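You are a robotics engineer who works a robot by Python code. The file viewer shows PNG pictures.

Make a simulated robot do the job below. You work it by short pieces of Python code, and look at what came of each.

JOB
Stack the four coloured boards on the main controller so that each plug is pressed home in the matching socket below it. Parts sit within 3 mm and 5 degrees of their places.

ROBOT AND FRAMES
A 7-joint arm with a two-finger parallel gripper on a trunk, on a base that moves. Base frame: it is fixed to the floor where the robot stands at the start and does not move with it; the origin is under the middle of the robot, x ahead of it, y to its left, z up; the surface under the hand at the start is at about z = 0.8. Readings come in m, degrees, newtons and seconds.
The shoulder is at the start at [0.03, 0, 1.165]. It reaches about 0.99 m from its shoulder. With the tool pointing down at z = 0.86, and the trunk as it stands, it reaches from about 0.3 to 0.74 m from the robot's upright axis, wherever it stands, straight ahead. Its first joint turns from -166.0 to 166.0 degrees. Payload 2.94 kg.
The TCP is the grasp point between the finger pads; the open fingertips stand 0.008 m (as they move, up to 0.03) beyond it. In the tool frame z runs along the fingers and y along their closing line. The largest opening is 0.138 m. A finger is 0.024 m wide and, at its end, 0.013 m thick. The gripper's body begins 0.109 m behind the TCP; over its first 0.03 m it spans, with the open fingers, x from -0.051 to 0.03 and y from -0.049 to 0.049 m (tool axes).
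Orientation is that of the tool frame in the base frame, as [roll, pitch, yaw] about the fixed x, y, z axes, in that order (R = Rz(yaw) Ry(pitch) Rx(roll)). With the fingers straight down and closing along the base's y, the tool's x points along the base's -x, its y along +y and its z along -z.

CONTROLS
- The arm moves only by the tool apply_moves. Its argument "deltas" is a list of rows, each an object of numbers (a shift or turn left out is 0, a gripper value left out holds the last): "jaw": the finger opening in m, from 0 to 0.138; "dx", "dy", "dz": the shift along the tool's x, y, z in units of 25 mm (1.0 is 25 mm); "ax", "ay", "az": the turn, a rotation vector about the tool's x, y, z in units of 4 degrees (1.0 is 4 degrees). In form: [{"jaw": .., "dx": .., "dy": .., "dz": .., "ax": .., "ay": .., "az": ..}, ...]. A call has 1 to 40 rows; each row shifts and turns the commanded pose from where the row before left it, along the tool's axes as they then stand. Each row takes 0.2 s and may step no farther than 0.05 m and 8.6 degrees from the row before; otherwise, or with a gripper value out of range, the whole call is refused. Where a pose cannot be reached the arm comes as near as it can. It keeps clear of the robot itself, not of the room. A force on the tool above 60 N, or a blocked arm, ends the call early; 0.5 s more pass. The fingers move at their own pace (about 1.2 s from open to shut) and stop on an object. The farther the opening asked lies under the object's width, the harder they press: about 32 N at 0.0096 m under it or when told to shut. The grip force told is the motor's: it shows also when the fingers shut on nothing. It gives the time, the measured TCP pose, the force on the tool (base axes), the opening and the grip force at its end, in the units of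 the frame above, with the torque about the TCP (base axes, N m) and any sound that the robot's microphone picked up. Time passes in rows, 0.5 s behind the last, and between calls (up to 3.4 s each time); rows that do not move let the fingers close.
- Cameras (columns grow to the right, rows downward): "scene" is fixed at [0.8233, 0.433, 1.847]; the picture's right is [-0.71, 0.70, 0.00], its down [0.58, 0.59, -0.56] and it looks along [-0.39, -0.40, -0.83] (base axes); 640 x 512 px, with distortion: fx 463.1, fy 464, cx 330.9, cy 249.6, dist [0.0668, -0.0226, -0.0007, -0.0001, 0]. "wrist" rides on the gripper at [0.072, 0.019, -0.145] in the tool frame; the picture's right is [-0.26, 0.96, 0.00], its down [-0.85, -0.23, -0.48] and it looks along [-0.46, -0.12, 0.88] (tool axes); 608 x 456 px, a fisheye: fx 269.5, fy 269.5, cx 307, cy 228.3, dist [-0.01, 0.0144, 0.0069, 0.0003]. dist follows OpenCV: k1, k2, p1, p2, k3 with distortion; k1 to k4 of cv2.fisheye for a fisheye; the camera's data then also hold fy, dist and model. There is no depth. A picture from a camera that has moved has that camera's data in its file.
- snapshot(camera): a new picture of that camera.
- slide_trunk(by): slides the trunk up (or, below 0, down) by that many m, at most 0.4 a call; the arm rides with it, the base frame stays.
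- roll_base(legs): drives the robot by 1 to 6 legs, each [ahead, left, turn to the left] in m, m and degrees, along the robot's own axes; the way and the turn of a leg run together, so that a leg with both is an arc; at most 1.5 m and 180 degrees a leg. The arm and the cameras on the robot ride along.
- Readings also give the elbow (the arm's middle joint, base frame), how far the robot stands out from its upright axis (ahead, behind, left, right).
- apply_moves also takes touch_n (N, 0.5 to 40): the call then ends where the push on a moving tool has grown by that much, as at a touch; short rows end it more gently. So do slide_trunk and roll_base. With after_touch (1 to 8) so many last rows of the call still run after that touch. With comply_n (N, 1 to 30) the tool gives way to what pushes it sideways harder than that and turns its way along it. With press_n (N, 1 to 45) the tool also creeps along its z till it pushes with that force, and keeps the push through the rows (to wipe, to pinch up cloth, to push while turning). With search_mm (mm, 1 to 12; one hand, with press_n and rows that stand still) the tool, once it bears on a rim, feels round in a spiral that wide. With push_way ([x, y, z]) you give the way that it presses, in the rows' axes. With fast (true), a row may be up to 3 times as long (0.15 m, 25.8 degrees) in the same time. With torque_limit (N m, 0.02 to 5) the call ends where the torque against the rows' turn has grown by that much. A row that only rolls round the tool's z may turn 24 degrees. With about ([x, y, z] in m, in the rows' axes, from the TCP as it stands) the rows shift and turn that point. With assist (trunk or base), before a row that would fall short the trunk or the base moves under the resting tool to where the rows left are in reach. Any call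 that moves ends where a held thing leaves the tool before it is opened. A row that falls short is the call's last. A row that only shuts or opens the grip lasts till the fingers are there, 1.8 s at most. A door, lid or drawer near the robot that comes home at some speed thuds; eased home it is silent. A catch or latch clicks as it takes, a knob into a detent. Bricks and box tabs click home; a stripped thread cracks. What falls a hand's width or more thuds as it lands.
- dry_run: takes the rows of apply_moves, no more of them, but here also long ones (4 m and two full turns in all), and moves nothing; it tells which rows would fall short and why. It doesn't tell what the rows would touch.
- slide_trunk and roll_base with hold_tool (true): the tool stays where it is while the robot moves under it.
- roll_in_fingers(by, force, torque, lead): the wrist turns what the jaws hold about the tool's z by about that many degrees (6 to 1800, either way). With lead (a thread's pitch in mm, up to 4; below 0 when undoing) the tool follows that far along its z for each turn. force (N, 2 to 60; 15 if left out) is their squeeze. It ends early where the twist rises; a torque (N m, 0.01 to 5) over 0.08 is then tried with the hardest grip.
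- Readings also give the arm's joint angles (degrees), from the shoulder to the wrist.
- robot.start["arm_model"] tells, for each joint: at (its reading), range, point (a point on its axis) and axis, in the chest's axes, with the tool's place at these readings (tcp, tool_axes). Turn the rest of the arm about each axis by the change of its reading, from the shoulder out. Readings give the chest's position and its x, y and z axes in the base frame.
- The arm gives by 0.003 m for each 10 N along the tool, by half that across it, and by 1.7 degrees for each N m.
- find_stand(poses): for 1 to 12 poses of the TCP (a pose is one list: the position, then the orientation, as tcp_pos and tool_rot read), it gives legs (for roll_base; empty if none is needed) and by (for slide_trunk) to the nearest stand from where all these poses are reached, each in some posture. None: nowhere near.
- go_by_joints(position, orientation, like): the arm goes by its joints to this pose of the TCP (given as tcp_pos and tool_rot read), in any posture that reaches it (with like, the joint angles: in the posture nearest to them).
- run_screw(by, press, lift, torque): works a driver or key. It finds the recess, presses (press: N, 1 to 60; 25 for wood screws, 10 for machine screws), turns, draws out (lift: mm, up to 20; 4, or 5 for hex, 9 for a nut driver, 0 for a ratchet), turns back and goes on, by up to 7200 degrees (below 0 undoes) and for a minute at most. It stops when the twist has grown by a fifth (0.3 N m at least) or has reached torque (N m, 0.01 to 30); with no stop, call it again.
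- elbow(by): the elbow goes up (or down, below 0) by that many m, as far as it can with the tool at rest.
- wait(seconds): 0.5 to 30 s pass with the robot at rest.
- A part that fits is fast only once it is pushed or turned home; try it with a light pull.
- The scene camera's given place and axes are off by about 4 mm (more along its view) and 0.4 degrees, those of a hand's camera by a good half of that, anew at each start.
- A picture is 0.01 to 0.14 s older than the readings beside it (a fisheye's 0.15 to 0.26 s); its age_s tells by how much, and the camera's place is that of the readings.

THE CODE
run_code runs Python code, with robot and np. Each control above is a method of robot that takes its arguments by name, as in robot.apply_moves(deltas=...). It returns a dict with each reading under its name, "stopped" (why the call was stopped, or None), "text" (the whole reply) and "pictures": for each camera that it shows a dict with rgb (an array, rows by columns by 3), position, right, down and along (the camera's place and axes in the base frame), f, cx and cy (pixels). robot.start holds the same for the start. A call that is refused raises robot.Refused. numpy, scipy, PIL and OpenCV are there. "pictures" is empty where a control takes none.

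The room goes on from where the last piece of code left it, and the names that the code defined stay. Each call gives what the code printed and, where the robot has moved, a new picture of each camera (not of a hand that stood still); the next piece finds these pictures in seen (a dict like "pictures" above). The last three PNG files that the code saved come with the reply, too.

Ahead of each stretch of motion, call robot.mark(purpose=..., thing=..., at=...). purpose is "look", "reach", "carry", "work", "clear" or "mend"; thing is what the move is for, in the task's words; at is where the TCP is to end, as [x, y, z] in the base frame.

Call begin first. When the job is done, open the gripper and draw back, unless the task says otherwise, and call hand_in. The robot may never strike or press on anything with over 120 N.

Request:
begin()

```text
The code runs in /workdir/runs/start0.
clock: 0.0
tcp_pos: [0.4074, 0.0482, 1.1711]
tool_rot: [180.0, 0.0, -180.0]
contact_force: [-0.5, 0.3, 0.8]
moment: [-0.02, 0.01, 0.03]
finger_gap: 0.138
grip_force: 0.0
joint angles: [-17.8, 0.7, -10.7, 108.4, 0.1, 70.9, 7.1]
elbow: [0.0675, 0.007, 1.5233]
trunk travel left (down, up): [-0.385, 0.069]
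robot x, y, heading: [-0.0003, 0.0009, 0.3]
stands out: [0.458, 0.283, 0.283, 0.283]
chest position: [-0.0001, 0.0007, 1.1641]
chest axes: [[1.0, 0.0, 0.0], [0.0, 1.0, 0.0], [0.0, 0.0, 1.0]]
at 0 s; pictures: scene, wrist
```

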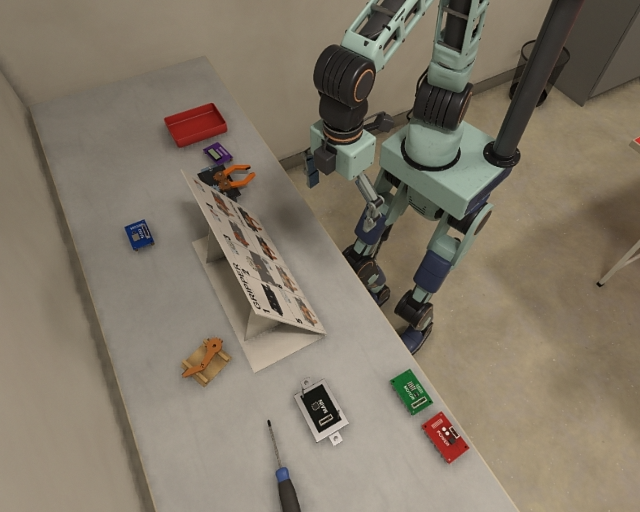

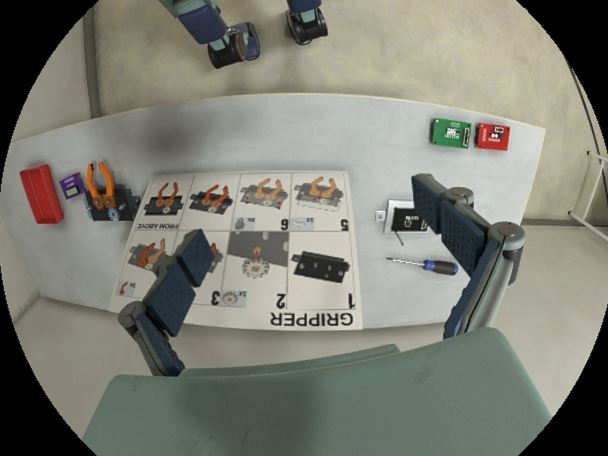

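```python
import numpy as np, cv2
from PIL import Image
print({k:v for k,v in robot.start.items() if k not in('pictures',)})
for n,p in robot.start['pictures'].items():
    print(n,{k:v for k,v in p.items() if k!='rgb'})
S0=robot.start['pictures']['scene']; W0=robot.start['pictures']['wrist']
def crop(p,x0,y0,x1,y1,s,name):
    rgb=p['rgb'] if isinstance(p,dict) else p
    im=cv2.resize(np.ascontiguousarray(rgb[y0:y1,x0:x1]),None,fx=s,fy=s,interpolation=cv2.INTER_CUBIC)
    Image.fromarray(im).save(name)
crop(S0,280,350,490,480,6,'a.png')
crop(S0,110,90,280,260,6,'b.png')
crop(W0,360,100,540,260,6,'c.png')
```

```text
{'stopped': None, 'text': 'clock: 0.0\ntcp_pos: [0.4074, 0.0482, 1.1711]\ntool_rot: [180.0, 0.0, -180.0]\ncontact_force: [-0.5, 0.3, 0.8]\nmoment: [-0.02, 0.01, 0.03]\nfinger_gap: 0.138\ngrip_force: 0.0\njoint angles: [-17.8, 0.7, -10.7, 108.4, 0.1, 70.9, 7.1]\nelbow: [0.0675, 0.007, 1.5233]\ntrunk travel left (down, up): [-0.385, 0.069]\nrobot x, y, heading: [-0.0003, 0.0009, 0.3]\nstands out: [0.458, 0.283, 0.283, 0.283]\nchest position: [-0.0001, 0.0007, 1.1641]\nchest axes: [[1.0, 0.0, 0.0], [0.0, 1.0, 0.0], [0.0, 0.0, 1.0]]', 'clock': 0.0, 'tcp_pos': [0.4074, 0.0482, 1.1711], 'tool_rot': [180.0, 0.0, -180.0], 'contact_force': [-0.5, 0.3, 0.8], 'moment': [-0.02, 0.01, 0.03], 'finger_gap': 0.138, 'grip_force': 0.0, 'joint angles': [-17.8, 0.7, -10.7, 108.4, 0.1, 70.9, 7.1], 'elbow': [0.0675, 0.007, 1.5233], 'trunk travel left (down, up)': [-0.385, 0.069], 'robot x, y, heading': [-0.0003, 0.0009, 0.3], 'stands out': [0.458, 0.283, 0.283, 0.283], 'chest position': [-0.0001, 0.0007, 1.1641], 'chest axes': [[1.0, 0.0, 0.0], [0.0, 1.0, 0.0], [0.0, 0.0, 1.0]], 'arm_model': {'at': [-17.8, 0.68, -10.67, 108.41, 0.14, 70.93, 7.1], 'range': [[-164.0, 164.0], [-84.0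, 118.0], [-147.0, 147.0], [2.0, 147.0], [-164.0, 164.0], [-115.0, 115.0], [-172.0, 172.0]], 'point': [[0.03, 0.0, -0.14], [0.03, 0.0, 0.0], [0.0312, 0.0004, 0.108], [0.068, 0.0056, 0.3596], [0.1841, 0.0201, 0.3553], [0.4073, 0.0479, 0.2775], [0.4073, 0.0479, 0.2075]], 'axis': [[0.0, 0.0, -1.0], [-0.3058, 0.9521, 0.0], [0.0113, 0.0036, 0.9999], [-0.1242, 0.9923, -0.0022], [0.9379, 0.1167, -0.3268], [-0.1234, 0.9924, 0.0001], [0.0, 0.0001, -1.0]], 'slides': [False, False, False, False, False, False, False], 'tcp': [0.4073, 0.0479, 0.0055], 'tool_axes': [[-1.0, 0.0001, 0.0], [0.0001, 1.0, 0.0001], [0.0, 0.0001, -1.0]]}}
scene {'position': array([0.8233, 0.433 , 1.847 ]), 'right': array([-0.7113,  0.7029,  0.    ]), 'down': array([ 0.5833,  0.5903, -0.5579]), 'along': array([-0.3921, -0.3968, -0.8299]), 'f': 463.1, 'cx': 330.9, 'cy': 249.6, 'fy': 464.0, 'dist': array([ 0.0668, -0.0226, -0.0007, -0.0001,  0.    ]), 'model': 'radial', 'age_s': 0.084}
wrist {'position': array([0.3366, 0.0665, 1.3165]), 'right': array([ 0.2634,  0.9647, -0.0015]), 'down': array([ 0.8493, -0.2311,  0.4747]), 'along': array([ 0.4576, -0.1263, -0.8801]), 'f': 269.5, 'cx': 307.0, 'cy': 228.3, 'fy': 269.5, 'dist': array([-0.01  ,  0.0144,  0.0069,  0.0003]), 'model': 'fisheye', 'age_s': 0.221}
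at 0 s; pictures: a.png, b.png, c.png
```

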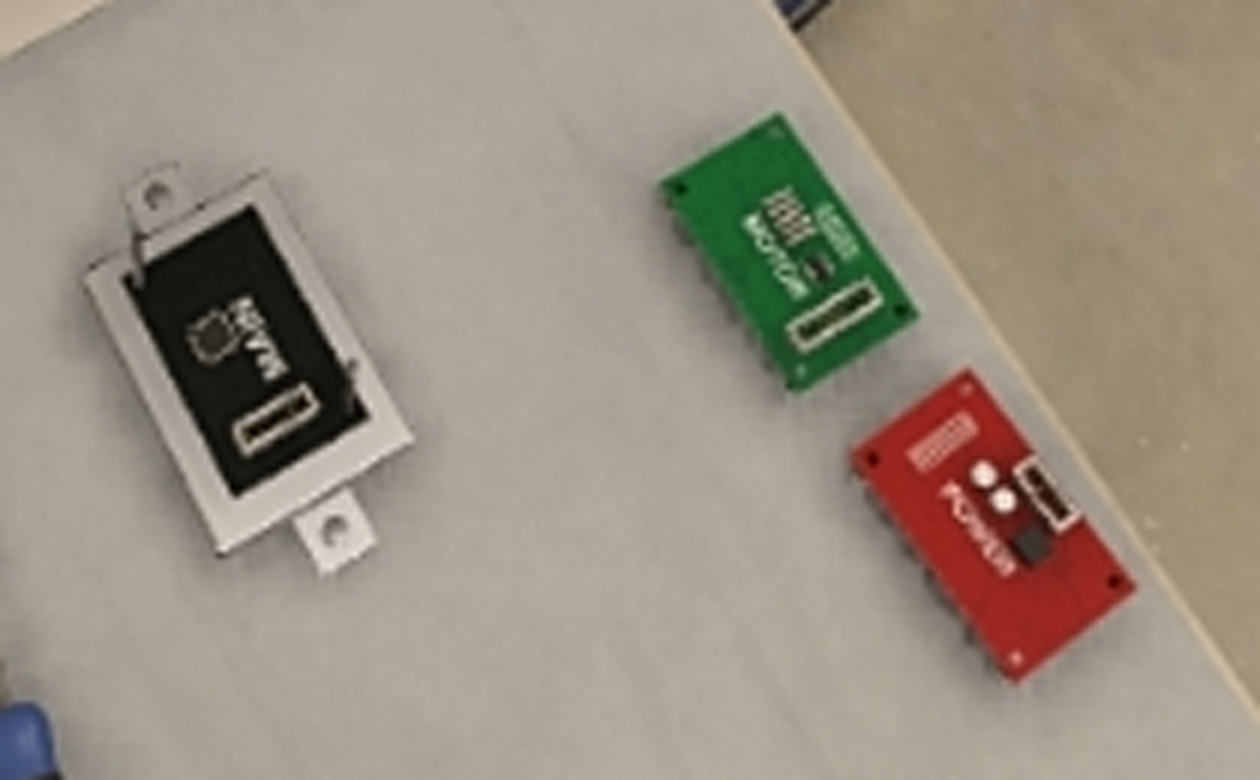

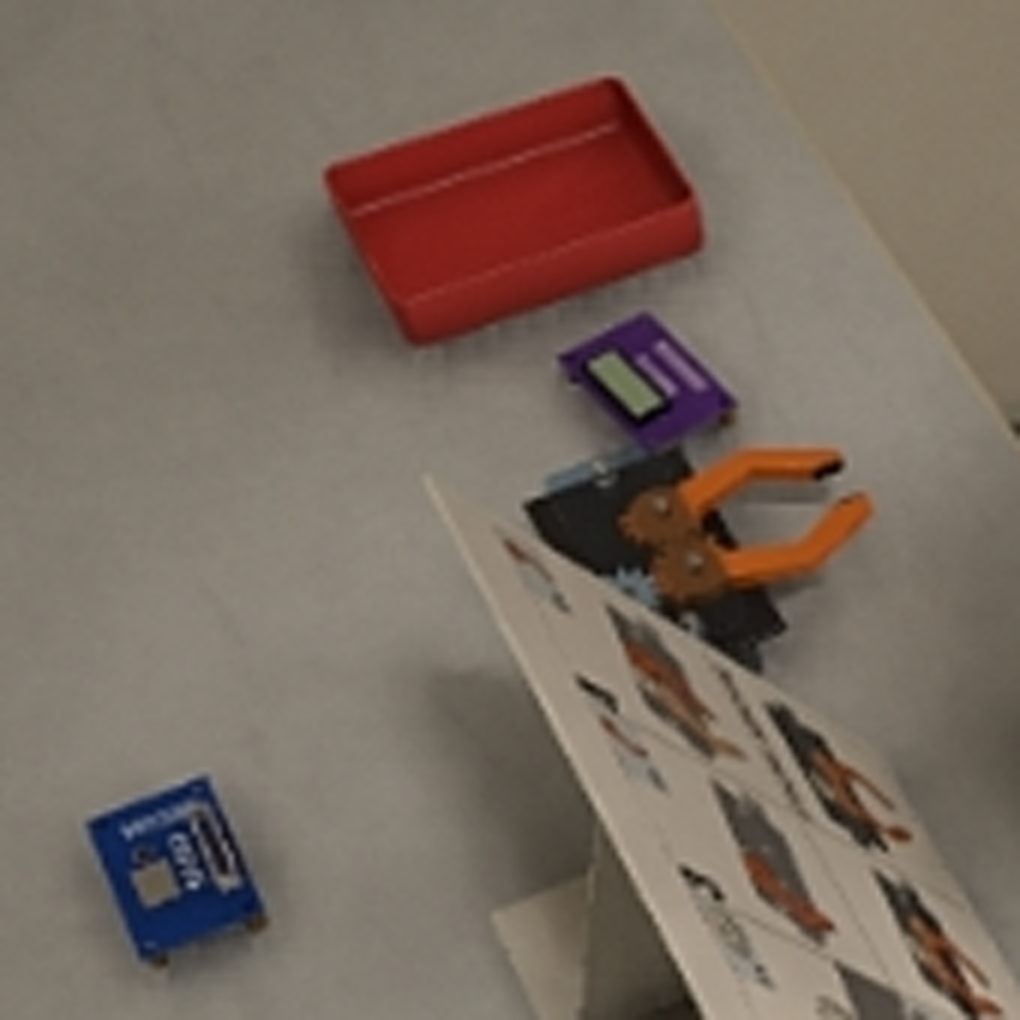

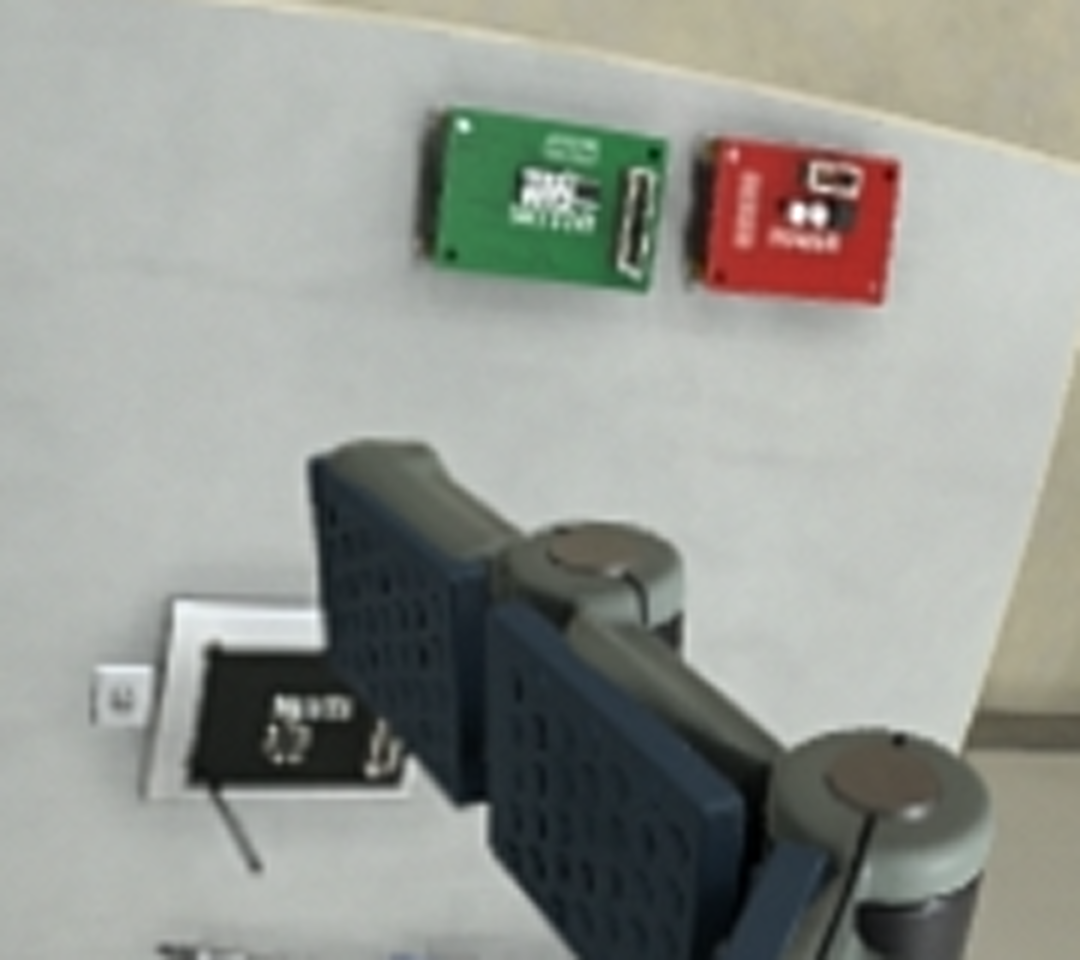

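```python
from scipy.spatial.transform import Rotation as Rot
from scipy.optimize import least_squares
def camR(p): return np.array([p['right'],p['down'],p['along']]).T
def K(p): return np.array([[p['f'],0,p['cx']],[0,p['fy'],p['cy']],[0,0,1.]])
def ray(p,uv):
    uv=np.array(uv,float).reshape(-1,1,2)
    if p['model']=='fisheye': n=cv2.fisheye.undistortPoints(uv,K(p),np.array(p['dist'],float))
    else: n=cv2.undistortPoints(uv,K(p),np.array(p['dist'],float))
    n=n.reshape(-1,2); d=np.c_[n,np.ones(len(n))]@camR(p).T
    return d/np.linalg.norm(d,axis=1)[:,None]
def onz(p,uv,z):
    d=ray(p,uv); o=np.array(p['position']); return o+d*((z-o[2])/d[:,2])[:,None]
def proj(p,X):
    X=np.array(X,float).reshape(-1,3); c=(X-np.array(p['position']))@camR(p)
    if p['model']=='fisheye':
        r=np.hypot(c[:,0],c[:,1]); th=np.arctan2(r,c[:,2]); k=p['dist']
        td=th*(1+k[0]*th**2+k[1]*th**4+k[2]*th**6+k[3]*th**8)
        return np.c_[p['cx']+p['f']*td*c[:,0]/r,p['cy']+p['fy']*td*c[:,1]/r]
    return cv2.projectPoints(c,np.zeros(3),np.zeros(3),K(p),np.array(p['dist'],float))[0].reshape(-1,2)
def tri(obs):
    A=np.zeros((3,3));b=np.zeros(3)
    for p,uv in obs:
        d=ray(p,uv)[0];M=np.eye(3)-np.outer(d,d);A+=M;b+=M@np.array(p['position'])
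    X=np.linalg.solve(A,b)
    return X,[np.round(proj(p,X)[0]-uv,1) for p,uv in obs]
def un(pts,x0,y0,s): return (np.array(pts,float)+.5)/s-.5+[x0,y0]
np.set_printoptions(precision=4,suppress=True,linewidth=150)
g=un([(779,112),(920,318),(795,393),(657,185)],280,350,6)
r=un([(969,367),(1137,588),(1016,684),(850,455)],280,350,6)
m=un([(253,203),(371,417),(235,497),(121,279)],280,350,6)
gw=un([(447,107),(668,140),(648,293),(434,265)],360,100,6)
rw=un([(720,137),(901,160),(884,305),(704,290)],360,100,6)
for a,b in list(zip(g,gw))+list(zip(r,rw)): print(tri([(S0,a),(W0,b)]))
mw=un([(207,648),(188,785)],360,100,6)
print(tri([(S0,m[0]),(W0,mw[0])]),tri([(S0,m[3]),(W0,mw[1])]))
print('rod',tri([(S0,un([(139,233)],280,350,6)[0]),(W0,un([(258,868)],360,100,6)[0])]))
bl=un([(207,776),(266,912),(142,962),(85,823)],110,90,6)
pu=un([(647,311),(738,402),(650,452),(556,358)],110,90,6)
for n,q in dict(g=g,r=r,m=m,bl=bl,pu=pu).items():
    X=onz(S0,q,0.812);print(n,X.mean(0),np.linalg.norm(X-np.roll(X,-1,0),axis=1));print(X)
print('sign top',onz(S0,[(181,170),(252,312)],0.95), 'bottom',onz(S0,[(326,333),(254,372),(192,242)],0.8))
print(tri([(S0,(181,170)),(W0,(109,314))]),tri([(S0,(252,312)),(W0,(362,329))]))
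print('table',onz(S0,[(205,56),(30,107),(519,511),(155,511)],0.8))
crop(S0,0,0,640,512,2,'a.png');crop(W0,0,0,608,456,2,'b.png');crop(W0,10,140,170,240,7,'c.png')
```

```text
(array([0.4304, 0.2985, 0.806 ]), [array([ 1.9, -0.1]), array([-1.2,  1.6])])
(array([0.4534, 0.3841, 0.8085]), [array([ 2.1, -0.3]), array([-1.2,  1.7])])
(array([0.507 , 0.3694, 0.8095]), [array([ 2.2, -0.1]), array([-1.3,  1.7])])
(array([0.4843, 0.2852, 0.8053]), [array([2.3, 0. ]), array([-1.5,  1.9])])
(array([0.4548, 0.407 , 0.809 ]), [array([ 2.1, -0.3]), array([-1.1,  1.6])])
(array([0.4727, 0.4922, 0.8107]), [array([ 2.3, -0.4]), array([-1.2,  1.6])])
(array([0.5275, 0.4814, 0.8113]), [array([ 2.2, -0.2]), array([-1.1,  1.4])])
(array([0.5097, 0.3959, 0.8083]), [array([ 1.9, -0.1]), array([-1.1,  1.4])])
(array([0.6014, 0.1831, 0.8112]), [array([1.2, 0.3]), array([-0.9,  1. ])]) (array([0.6553, 0.1692, 0.8109]), [array([1.3, 0.4]), array([-1.,  1.])])
rod (array([0.6516, 0.1776, 0.8768]), [array([0.7, 0.2]), array([-0.5,  0.5])])
g [0.474  0.3317 0.812 ] [0.0878 0.055  0.0866 0.056 ]
[[0.436  0.2965 0.812 ]
 [0.4585 0.3814 0.812 ]
 [0.5114 0.3664 0.812 ]
 [0.4902 0.2825 0.812 ]]
r [0.4955 0.4414 0.812 ] [0.0868 0.0551 0.0869 0.0554]
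[[0.4596 0.4043 0.812 ]
 [0.4772 0.4893 0.812 ]
 [0.5313 0.4786 0.812 ]
 [0.5139 0.3935 0.812 ]]
m [0.6413 0.216  0.812 ] [0.0878 0.0552 0.0869 0.0558]
[[0.603  0.1809 0.812 ]
 [0.6261 0.2656 0.812 ]
 [0.6793 0.2507 0.812 ]
 [0.657  0.1667 0.812 ]]
bl [ 0.671  -0.4659  0.812 ] [0.088  0.0554 0.088  0.0559]
[[ 0.6325 -0.5009  0.812 ]
 [ 0.6559 -0.416   0.812 ]
 [ 0.7093 -0.4308  0.812 ]
 [ 0.6865 -0.5158  0.812 ]]
pu [ 0.3311 -0.5662  0.812 ] [0.0859 0.0537 0.0875 0.055 ]
[[ 0.3005 -0.6071  0.812 ]
 [ 0.3075 -0.5214  0.812 ]
 [ 0.3611 -0.5246  0.812 ]
 [ 0.3553 -0.6119  0.812 ]]
sign top [[ 0.5024 -0.4489  0.95  ]
 [ 0.6319 -0.0003  0.95  ]] bottom [[ 0.5082  0.0972  0.8   ]
 [ 0.6928  0.0491  0.8   ]
 [ 0.5816 -0.3527  0.8   ]]
(array([ 0.5405, -0.3426,  1.0641]), [array([-0.5, -1.9]), array([ 2.2, -0.7])]) (array([0.6547, 0.059 , 1.0618]), [array([2.2, 1.5]), array([-2.6,  2.2])])
table [[ 0.0542 -1.0091  0.8   ]
 [ 0.6391 -1.1731  0.8   ]
 [ 0.4979  0.6231  0.8   ]
 [ 1.0007  0.1267  0.8   ]]
at 0 s; pictures: a.png, b.png, c.png
```

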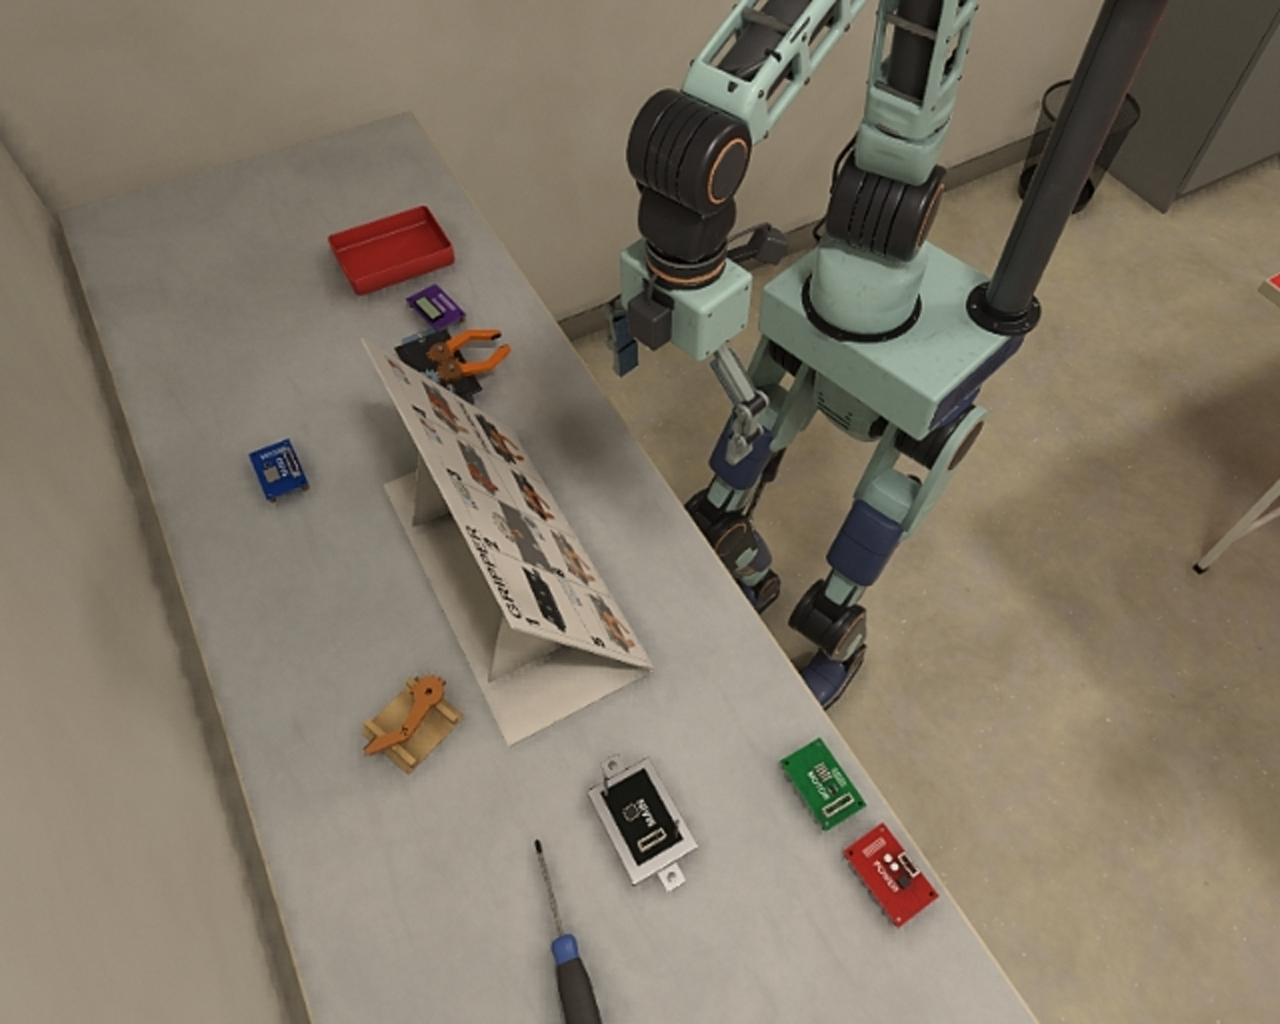

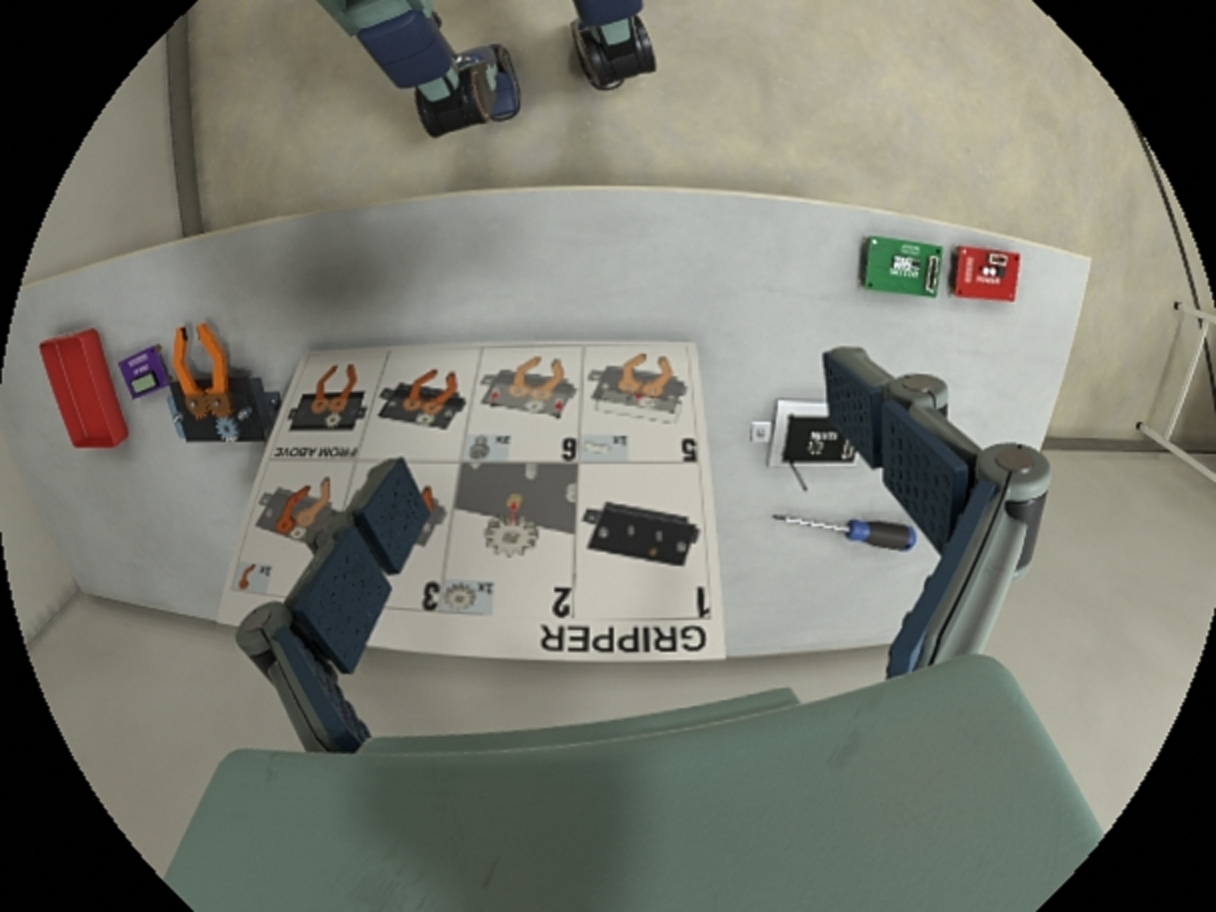

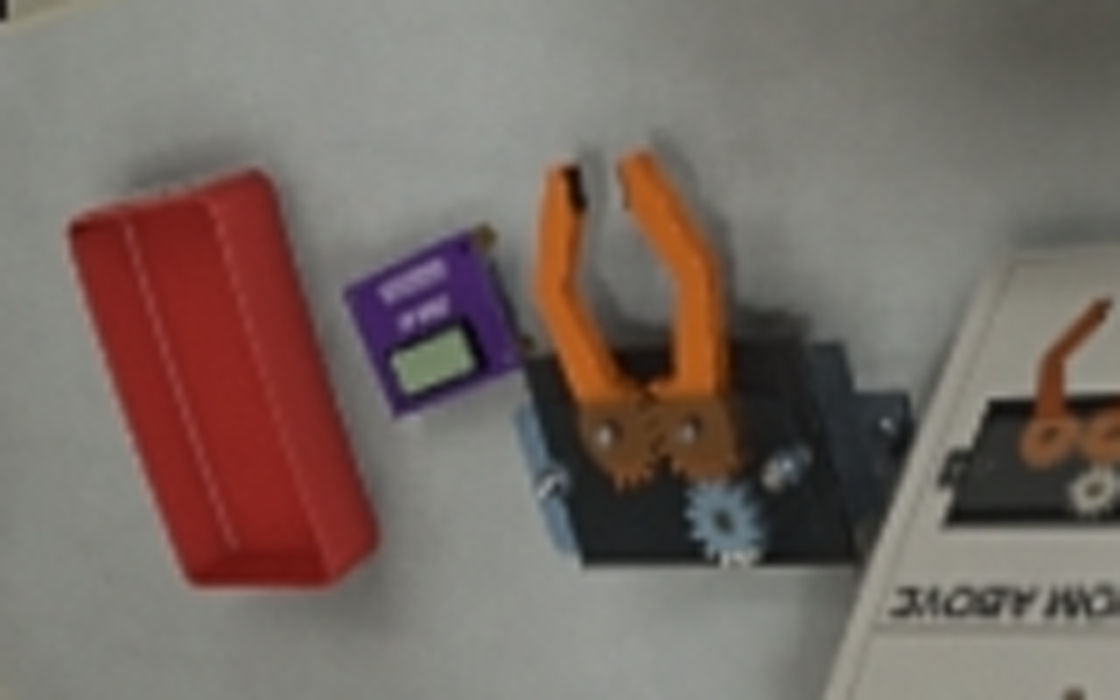

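```python
def avg(cam,n=8):
    ps=[robot.snapshot(camera=cam) for _ in range(n)]
    p=dict(ps[-1]['pictures'][cam]); p['rgbf']=np.mean([q['pictures'][cam]['rgb'].astype(float) for q in ps],0)
    p['rgb']=np.round(p['rgbf']).astype(np.uint8); p['read']={k:v for k,v in ps[-1].items() if k!='pictures'}
    return p
S1=avg('scene',12); W1=avg('wrist',12)
print(S1['read'])
def rect(p,c,yaw,s=8,hw=55,hh=38):
    # picture right = board u axis (at yaw), picture up = v axis
    u=np.array([np.cos(np.radians(yaw)),np.sin(np.radians(yaw)),0]);v=np.array([-u[1],u[0],0])
    a,b=np.meshgrid((np.arange(2*hw*s)+.5)/s-hw,hh-(np.arange(2*hh*s)+.5)/s)
    X=np.array(c)+(a[...,None]*u+b[...,None]*v)/1000
    uv=proj(p,X).reshape(a.shape+(2,)).astype(np.float32)
    return cv2.remap(p['rgb'],uv[...,0],uv[...,1],cv2.INTER_LANCZOS4)
ims=[];B={}
for n,q in dict(m=m,r=r,g=g,bl=bl,pu=pu).items():
    X=onz(S0,q,0.812);d=X[0]-X[1]+X[3]-X[2];yaw=np.degrees(np.arctan2(d[1],d[0]));B[n]=(X.mean(0),yaw);print(n,B[n])
    im=rect(S1,X.mean(0),yaw,6); ims.append((255*(im/255.)**0.7).astype(np.uint8))
ims.append(ims[0]*0)
Image.fromarray(np.vstack([np.hstack(ims[i:i+2]) for i in (0,2,4)])).save('a.png')
```

```text
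{'stopped': None, 'text': 'taken', 'taken': ''}
m (array([0.6413, 0.216 , 0.812 ]), np.float64(-105.03822423727264))
r (array([0.4955, 0.4414, 0.812 ]), np.float64(-101.6377059457656))
g (array([0.474 , 0.3317, 0.812 ]), np.float64(-104.52538206031521))
bl (array([ 0.671 , -0.4659,  0.812 ]), np.float64(-105.22922182933192))
pu (array([ 0.3311, -0.5662,  0.812 ]), np.float64(-94.27339069088009))
at 0 s; pictures: a.png
```

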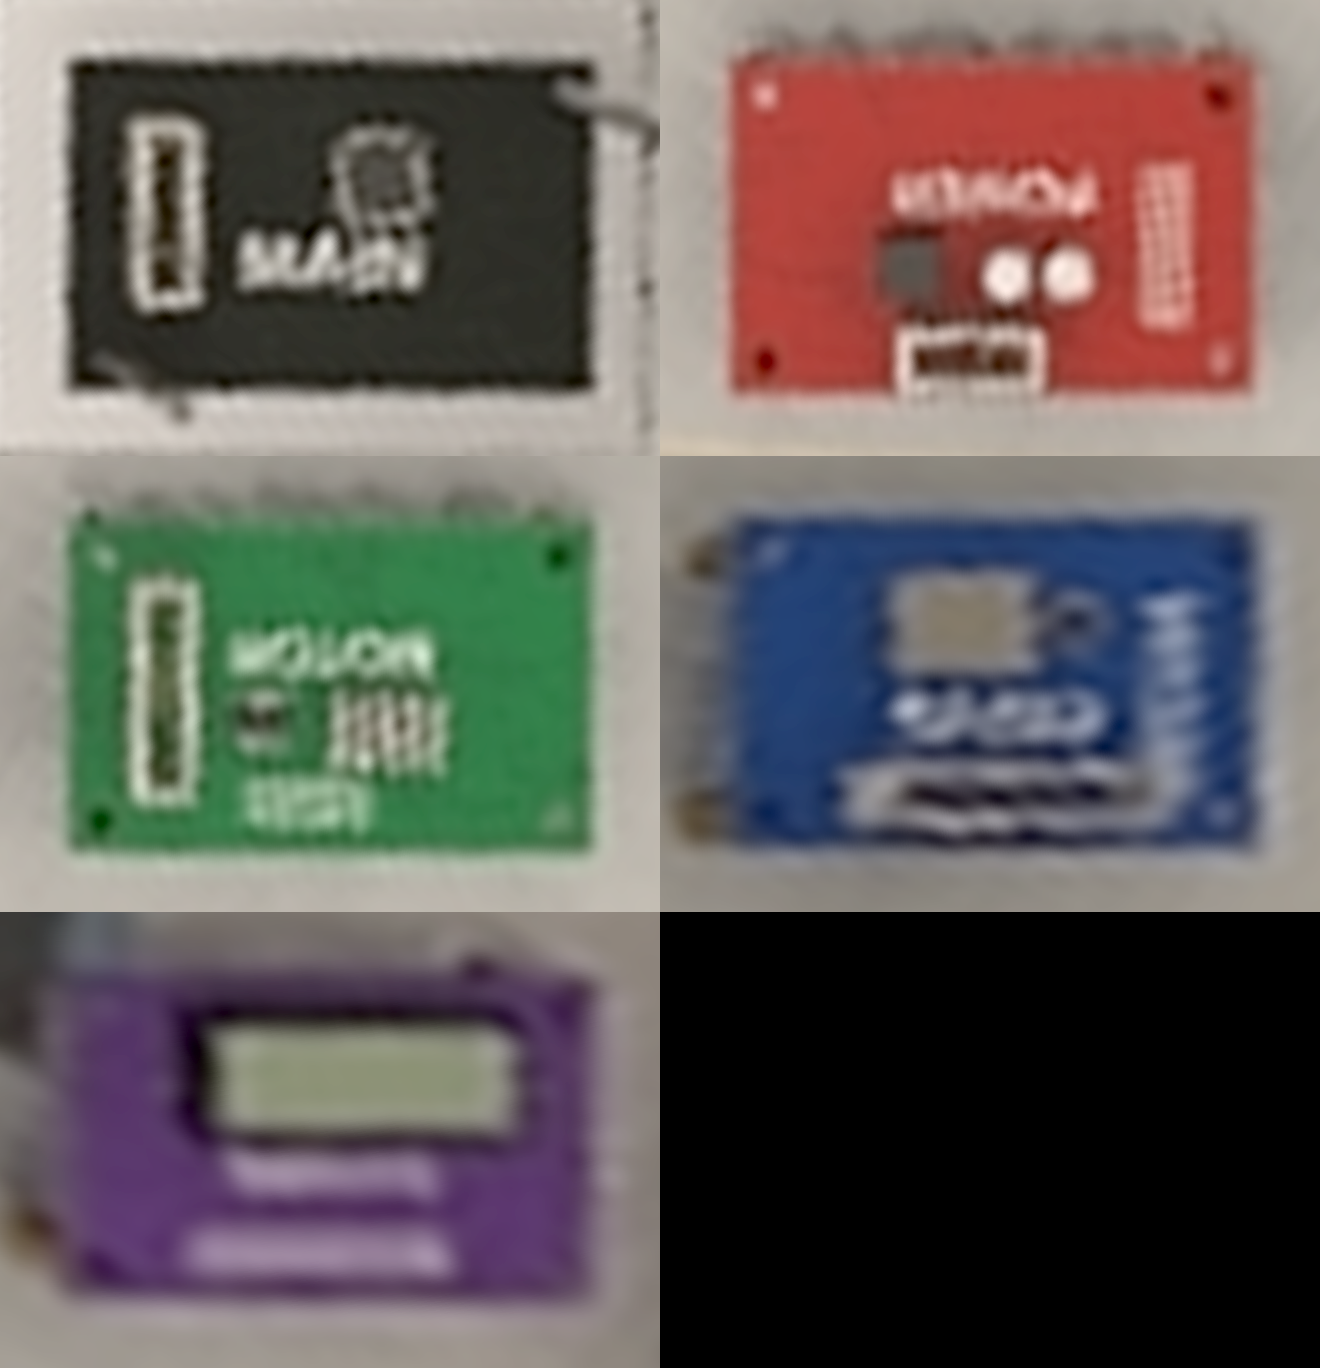

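```python
from scipy.interpolate import CubicSpline, PchipInterpolator
def Rdown(yaw): return Rot.from_euler('xyz',[180,0,yaw],degrees=True)
def poseof(r): return np.array(r['tcp_pos']),Rot.from_euler('xyz',r['tool_rot'],degrees=True)
LAST=robot.start; LOG=[]
def yawof(R):
    x=R.as_matrix()[:,0]; return np.degrees(np.arctan2(x[1],x[0]))%360
def rows_from(poses,p0,R0,jaws=None):
    rows=[]
    for i,(p,R) in enumerate(poses):
        d=R0.inv().apply(p-p0)/0.025; a=np.degrees((R0.inv()*R).as_rotvec())/4
        row=dict(dx=d[0],dy=d[1],dz=d[2],ax=a[0],ay=a[1],az=a[2]); row={k:float(v) for k,v in row.items()}
        if jaws is not None and jaws[i] is not None: row['jaw']=float(jaws[i])
        rows.append(row); p0,R0=p,R
    return rows
def plan(wps,jaw=None,vmax=0.04,amax=7.5,nmin=3,start=None):
    """wps: list of (x,y,z,yaw) ; smooth path from the present pose, ends with the tool straight down"""
    p0,R0=poseof(LAST) if start is None else start; y0=yawof(R0); tilt=(R0*Rdown(y0).inv()).as_rotvec()
    P=np.array([list(p0)+[y0]]+[list(w) for w in wps],float)
    cost=lambda D: np.maximum(np.linalg.norm(D[:,:3],axis=1)/vmax,np.abs(D[:,3])/amax)+1e-9
    s=np.r_[0,np.cumsum(cost(np.diff(P,axis=0)))]
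    f=PchipInterpolator(s,P); ss=np.linspace(0,s[-1],600); Q=f(ss); L=np.r_[0,np.cumsum(cost(np.diff(Q,axis=0)))]
    n=nmin
    while True:
        w=np.minimum(1,np.minimum(np.arange(1,n+1),np.arange(n,0,-1))/3.)
        if w.sum()>=L[-1]: break
        n+=1
    l=np.cumsum(w)/w.sum(); Q=f(np.interp(l*L[-1],L,ss))
    poses=[(q[:3],Rot.from_rotvec(tilt*(1-k))*Rdown(q[3])) for q,k in zip(Q,l)]
    return rows_from(poses,p0,R0,[jaw]+[None]*(n-1)),Q
def show(r):
    print(r['text'])
def do(rows,tag='',**kw):
    global LAST
    r=robot.apply_moves(deltas=rows,**kw); LAST=r; LOG.append((tag,r)); show(r); return r
VIEWS={'start':dict(W1,read=robot.start)}; SV={'start':dict(S1,read=robot.start)}
def look(tag,n=6):
    VIEWS[tag]=dict(avg('wrist',n),read=LAST); SV[tag]=dict(avg('scene',n),read=LAST); return VIEWS[tag]
rows,Q=plan([(0.465,0.26,1.06,225),(0.494,0.443,0.90,258.4)],jaw=0.074)
print(len(rows)); print(robot.dry_run(deltas=rows)['text'])
for ps in ([[0.671,-0.466,0.835,180,0,75]],[[0.671,-0.466,0.835,180,0,75],[0.641,0.216,0.87,180,0,75]],[[0.331,-0.566,0.835,180,0,86],[0.641,0.216,0.87,180,0,75]]):
    print(robot.find_stand(poses=ps)['text'])
print(proj(S0,[W0['position'],robot.start['tcp_pos']]))
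crop(S1,280,40,420,250,5,'a.png')
```

```text
15
every row is in reach
legs: [[0.225, -0.15, 0.0]]
by: -0.3
legs: [[0.3, -0.075, 0.0]]
by: -0.3
legs: [[0.15, 0.0, 0.0]]
by: 0.0
[[384.0215 126.8204]
 [344.3048 200.51  ]]
at 0 s; pictures: scene, wrist, a.png
```

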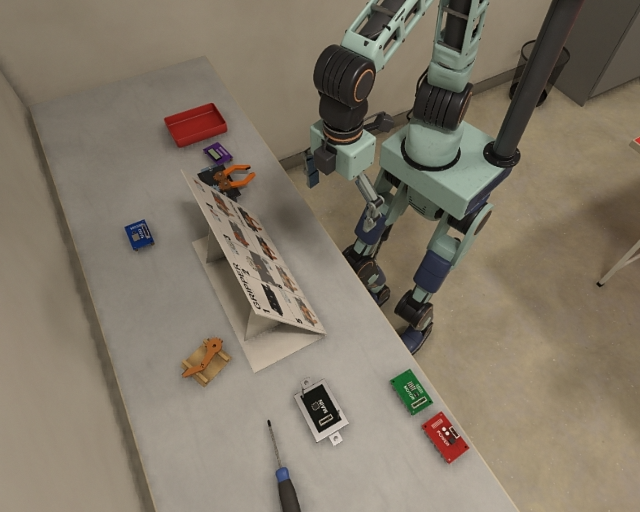

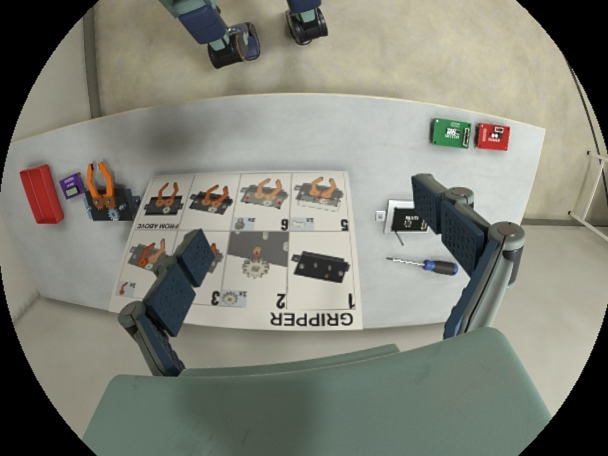

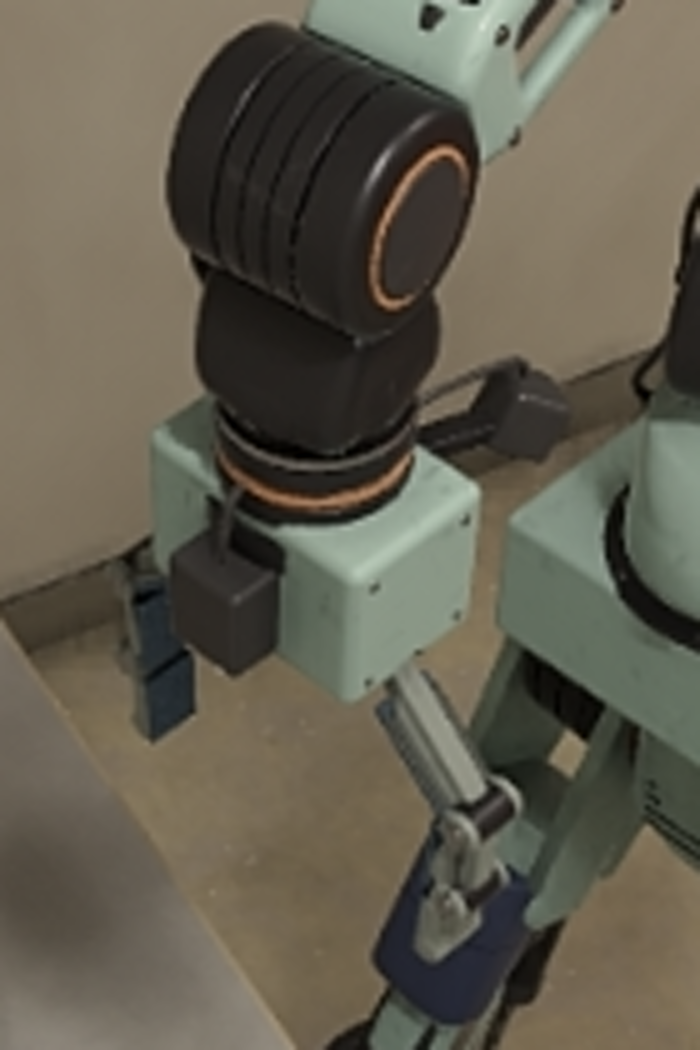

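```python
def dry(wps):
    p0,R0=poseof(LAST); return robot.dry_run(deltas=rows_from([(np.array(w[:3]),Rdown(w[3])) for w in wps],p0,R0))['text']
print(dry([(0.494,0.443,0.90,258.4),(0.494,0.443,0.83,258.4),(0.53,0.38,0.93,170),(0.641,0.216,0.93,75),(0.641,0.216,0.83,75)]))
robot.mark(purpose='reach',thing='red board',at=[0.494,0.443,0.832])
rows,Q=plan([(0.465,0.29,1.02,220)],jaw=0.074)
do(rows,'red_mid'); p=look('red_mid')
crop(p,0,0,608,456,2,'a.png')
```

```text
every row is in reach
clock: 2.5
tcp_pos: [0.4652, 0.2901, 1.0181]
tool_rot: [-179.8, 0.1, -139.9]
contact_force: [0.1, 0.0, 0.0]
moment: [0.0, -0.01, 0.03]
finger_gap: 0.0737
grip_force: 0.0
joint angles: [-31.0, 30.7, 3.8, 93.4, -2.6, 55.9, -4.3]
elbow: [0.2091, 0.1131, 1.457]
joints allow a turn about the tool's z of: [220.0, -210.0]
trunk travel left (down, up): [-0.385, 0.069]
robot x, y, heading: [-0.0003, 0.0009, 0.3]
stands out: [0.518, 0.283, 0.346, 0.283]
chest position: [-0.0002, 0.0006, 1.1641]
chest axes: [[1.0, 0.0, 0.0001], [0.0, 1.0, 0.0001], [-0.0001, -0.0001, 1.0]]
at 3 s; pictures: scene, wrist, a.png
```

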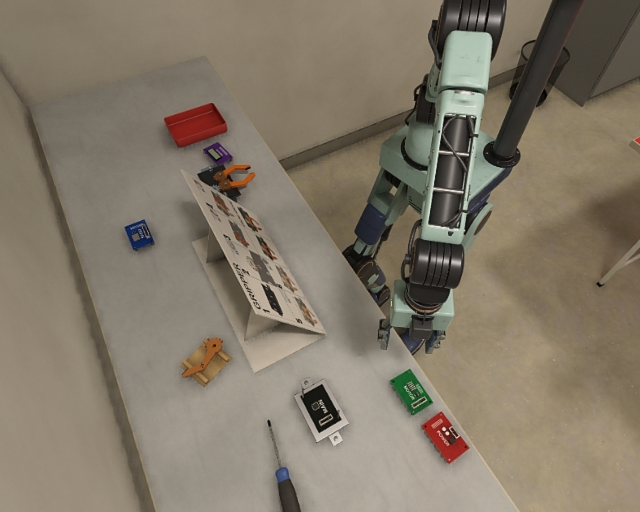

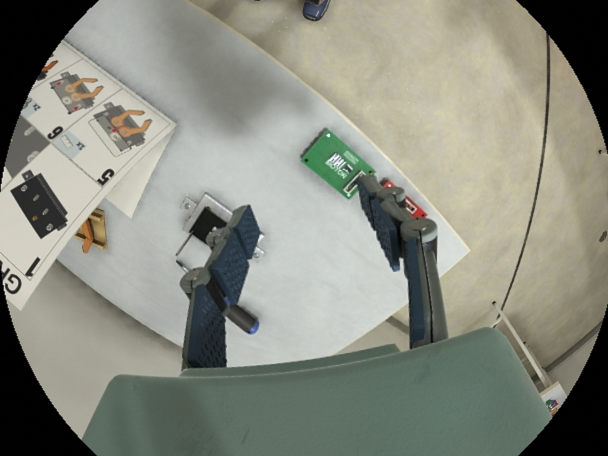

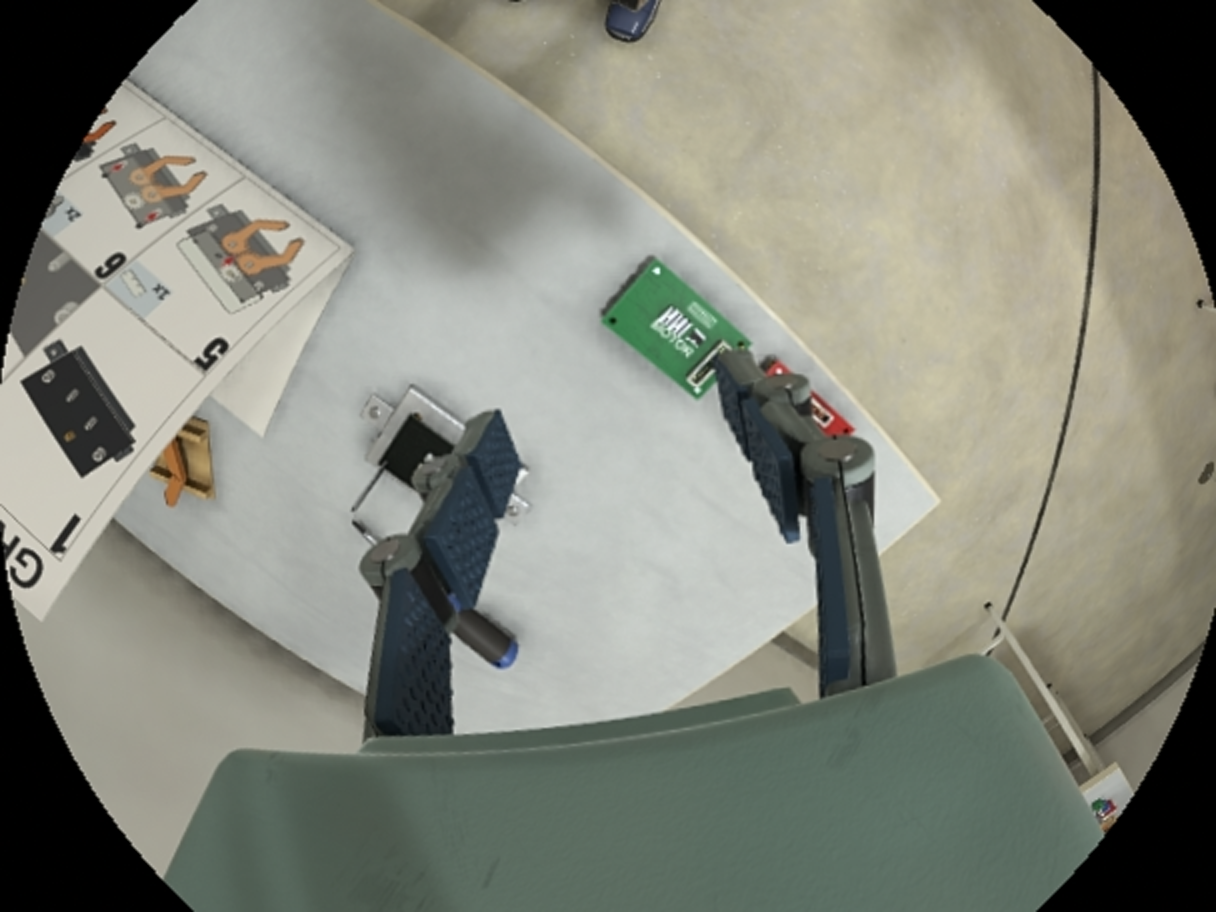

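```python
p=VIEWS['red_mid']
g2=un([(655,257),(699,399),(601,321)],0,0,2)
for a,b in zip(g2,gw[[0,2,3]]): print(tri([(p,a),(W0,b)]))
print(onz(p,g2,0.812))
rows,Q=plan([(0.490,0.444,0.885,258.4)])
do(rows,'red_pre'); p=look('red_pre')
crop(p,180,90,460,330,4,'a.png'); crop(SV['red_pre'],390,360,520,480,7,'b.png')
```

```text
(array([0.4282, 0.3016, 0.8058]), [array([ 0.4, -0.4]), array([-0. ,  0.4])])
(array([0.5059, 0.3754, 0.8059]), [array([ 0.3, -0.4]), array([0.1, 0.3])])
(array([0.4817, 0.2876, 0.8088]), [array([ 0.7, -1.1]), array([0.1, 0.9])])
[[0.4284 0.3007 0.812 ]
 [0.5047 0.3734 0.812 ]
 [0.4828 0.2872 0.812 ]]
clock: 4.6
tcp_pos: [0.4905, 0.4444, 0.885]
tool_rot: [179.8, 0.1, -101.8]
contact_force: [-0.2, -0.2, -0.3]
moment: [-0.01, -0.03, -0.03]
finger_gap: 0.0737
grip_force: 0.0
joint angles: [-37.8, 60.0, 11.8, 63.5, -12.0, 57.7, -28.0]
elbow: [0.2873, 0.2052, 1.3146]
joints allow a turn about the tool's z of: [230.0, -160.0]
trunk travel left (down, up): [-0.385, 0.069]
robot x, y, heading: [-0.0003, 0.0009, 0.3]
stands out: [0.55, 0.283, 0.497, 0.283]
chest position: [-0.0002, 0.0006, 1.1641]
chest axes: [[1.0, 0.0, 0.0001], [0.0, 1.0, 0.0001], [-0.0001, -0.0001, 1.0]]
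at 5 s; pictures: scene, wrist, a.png, b.png
```

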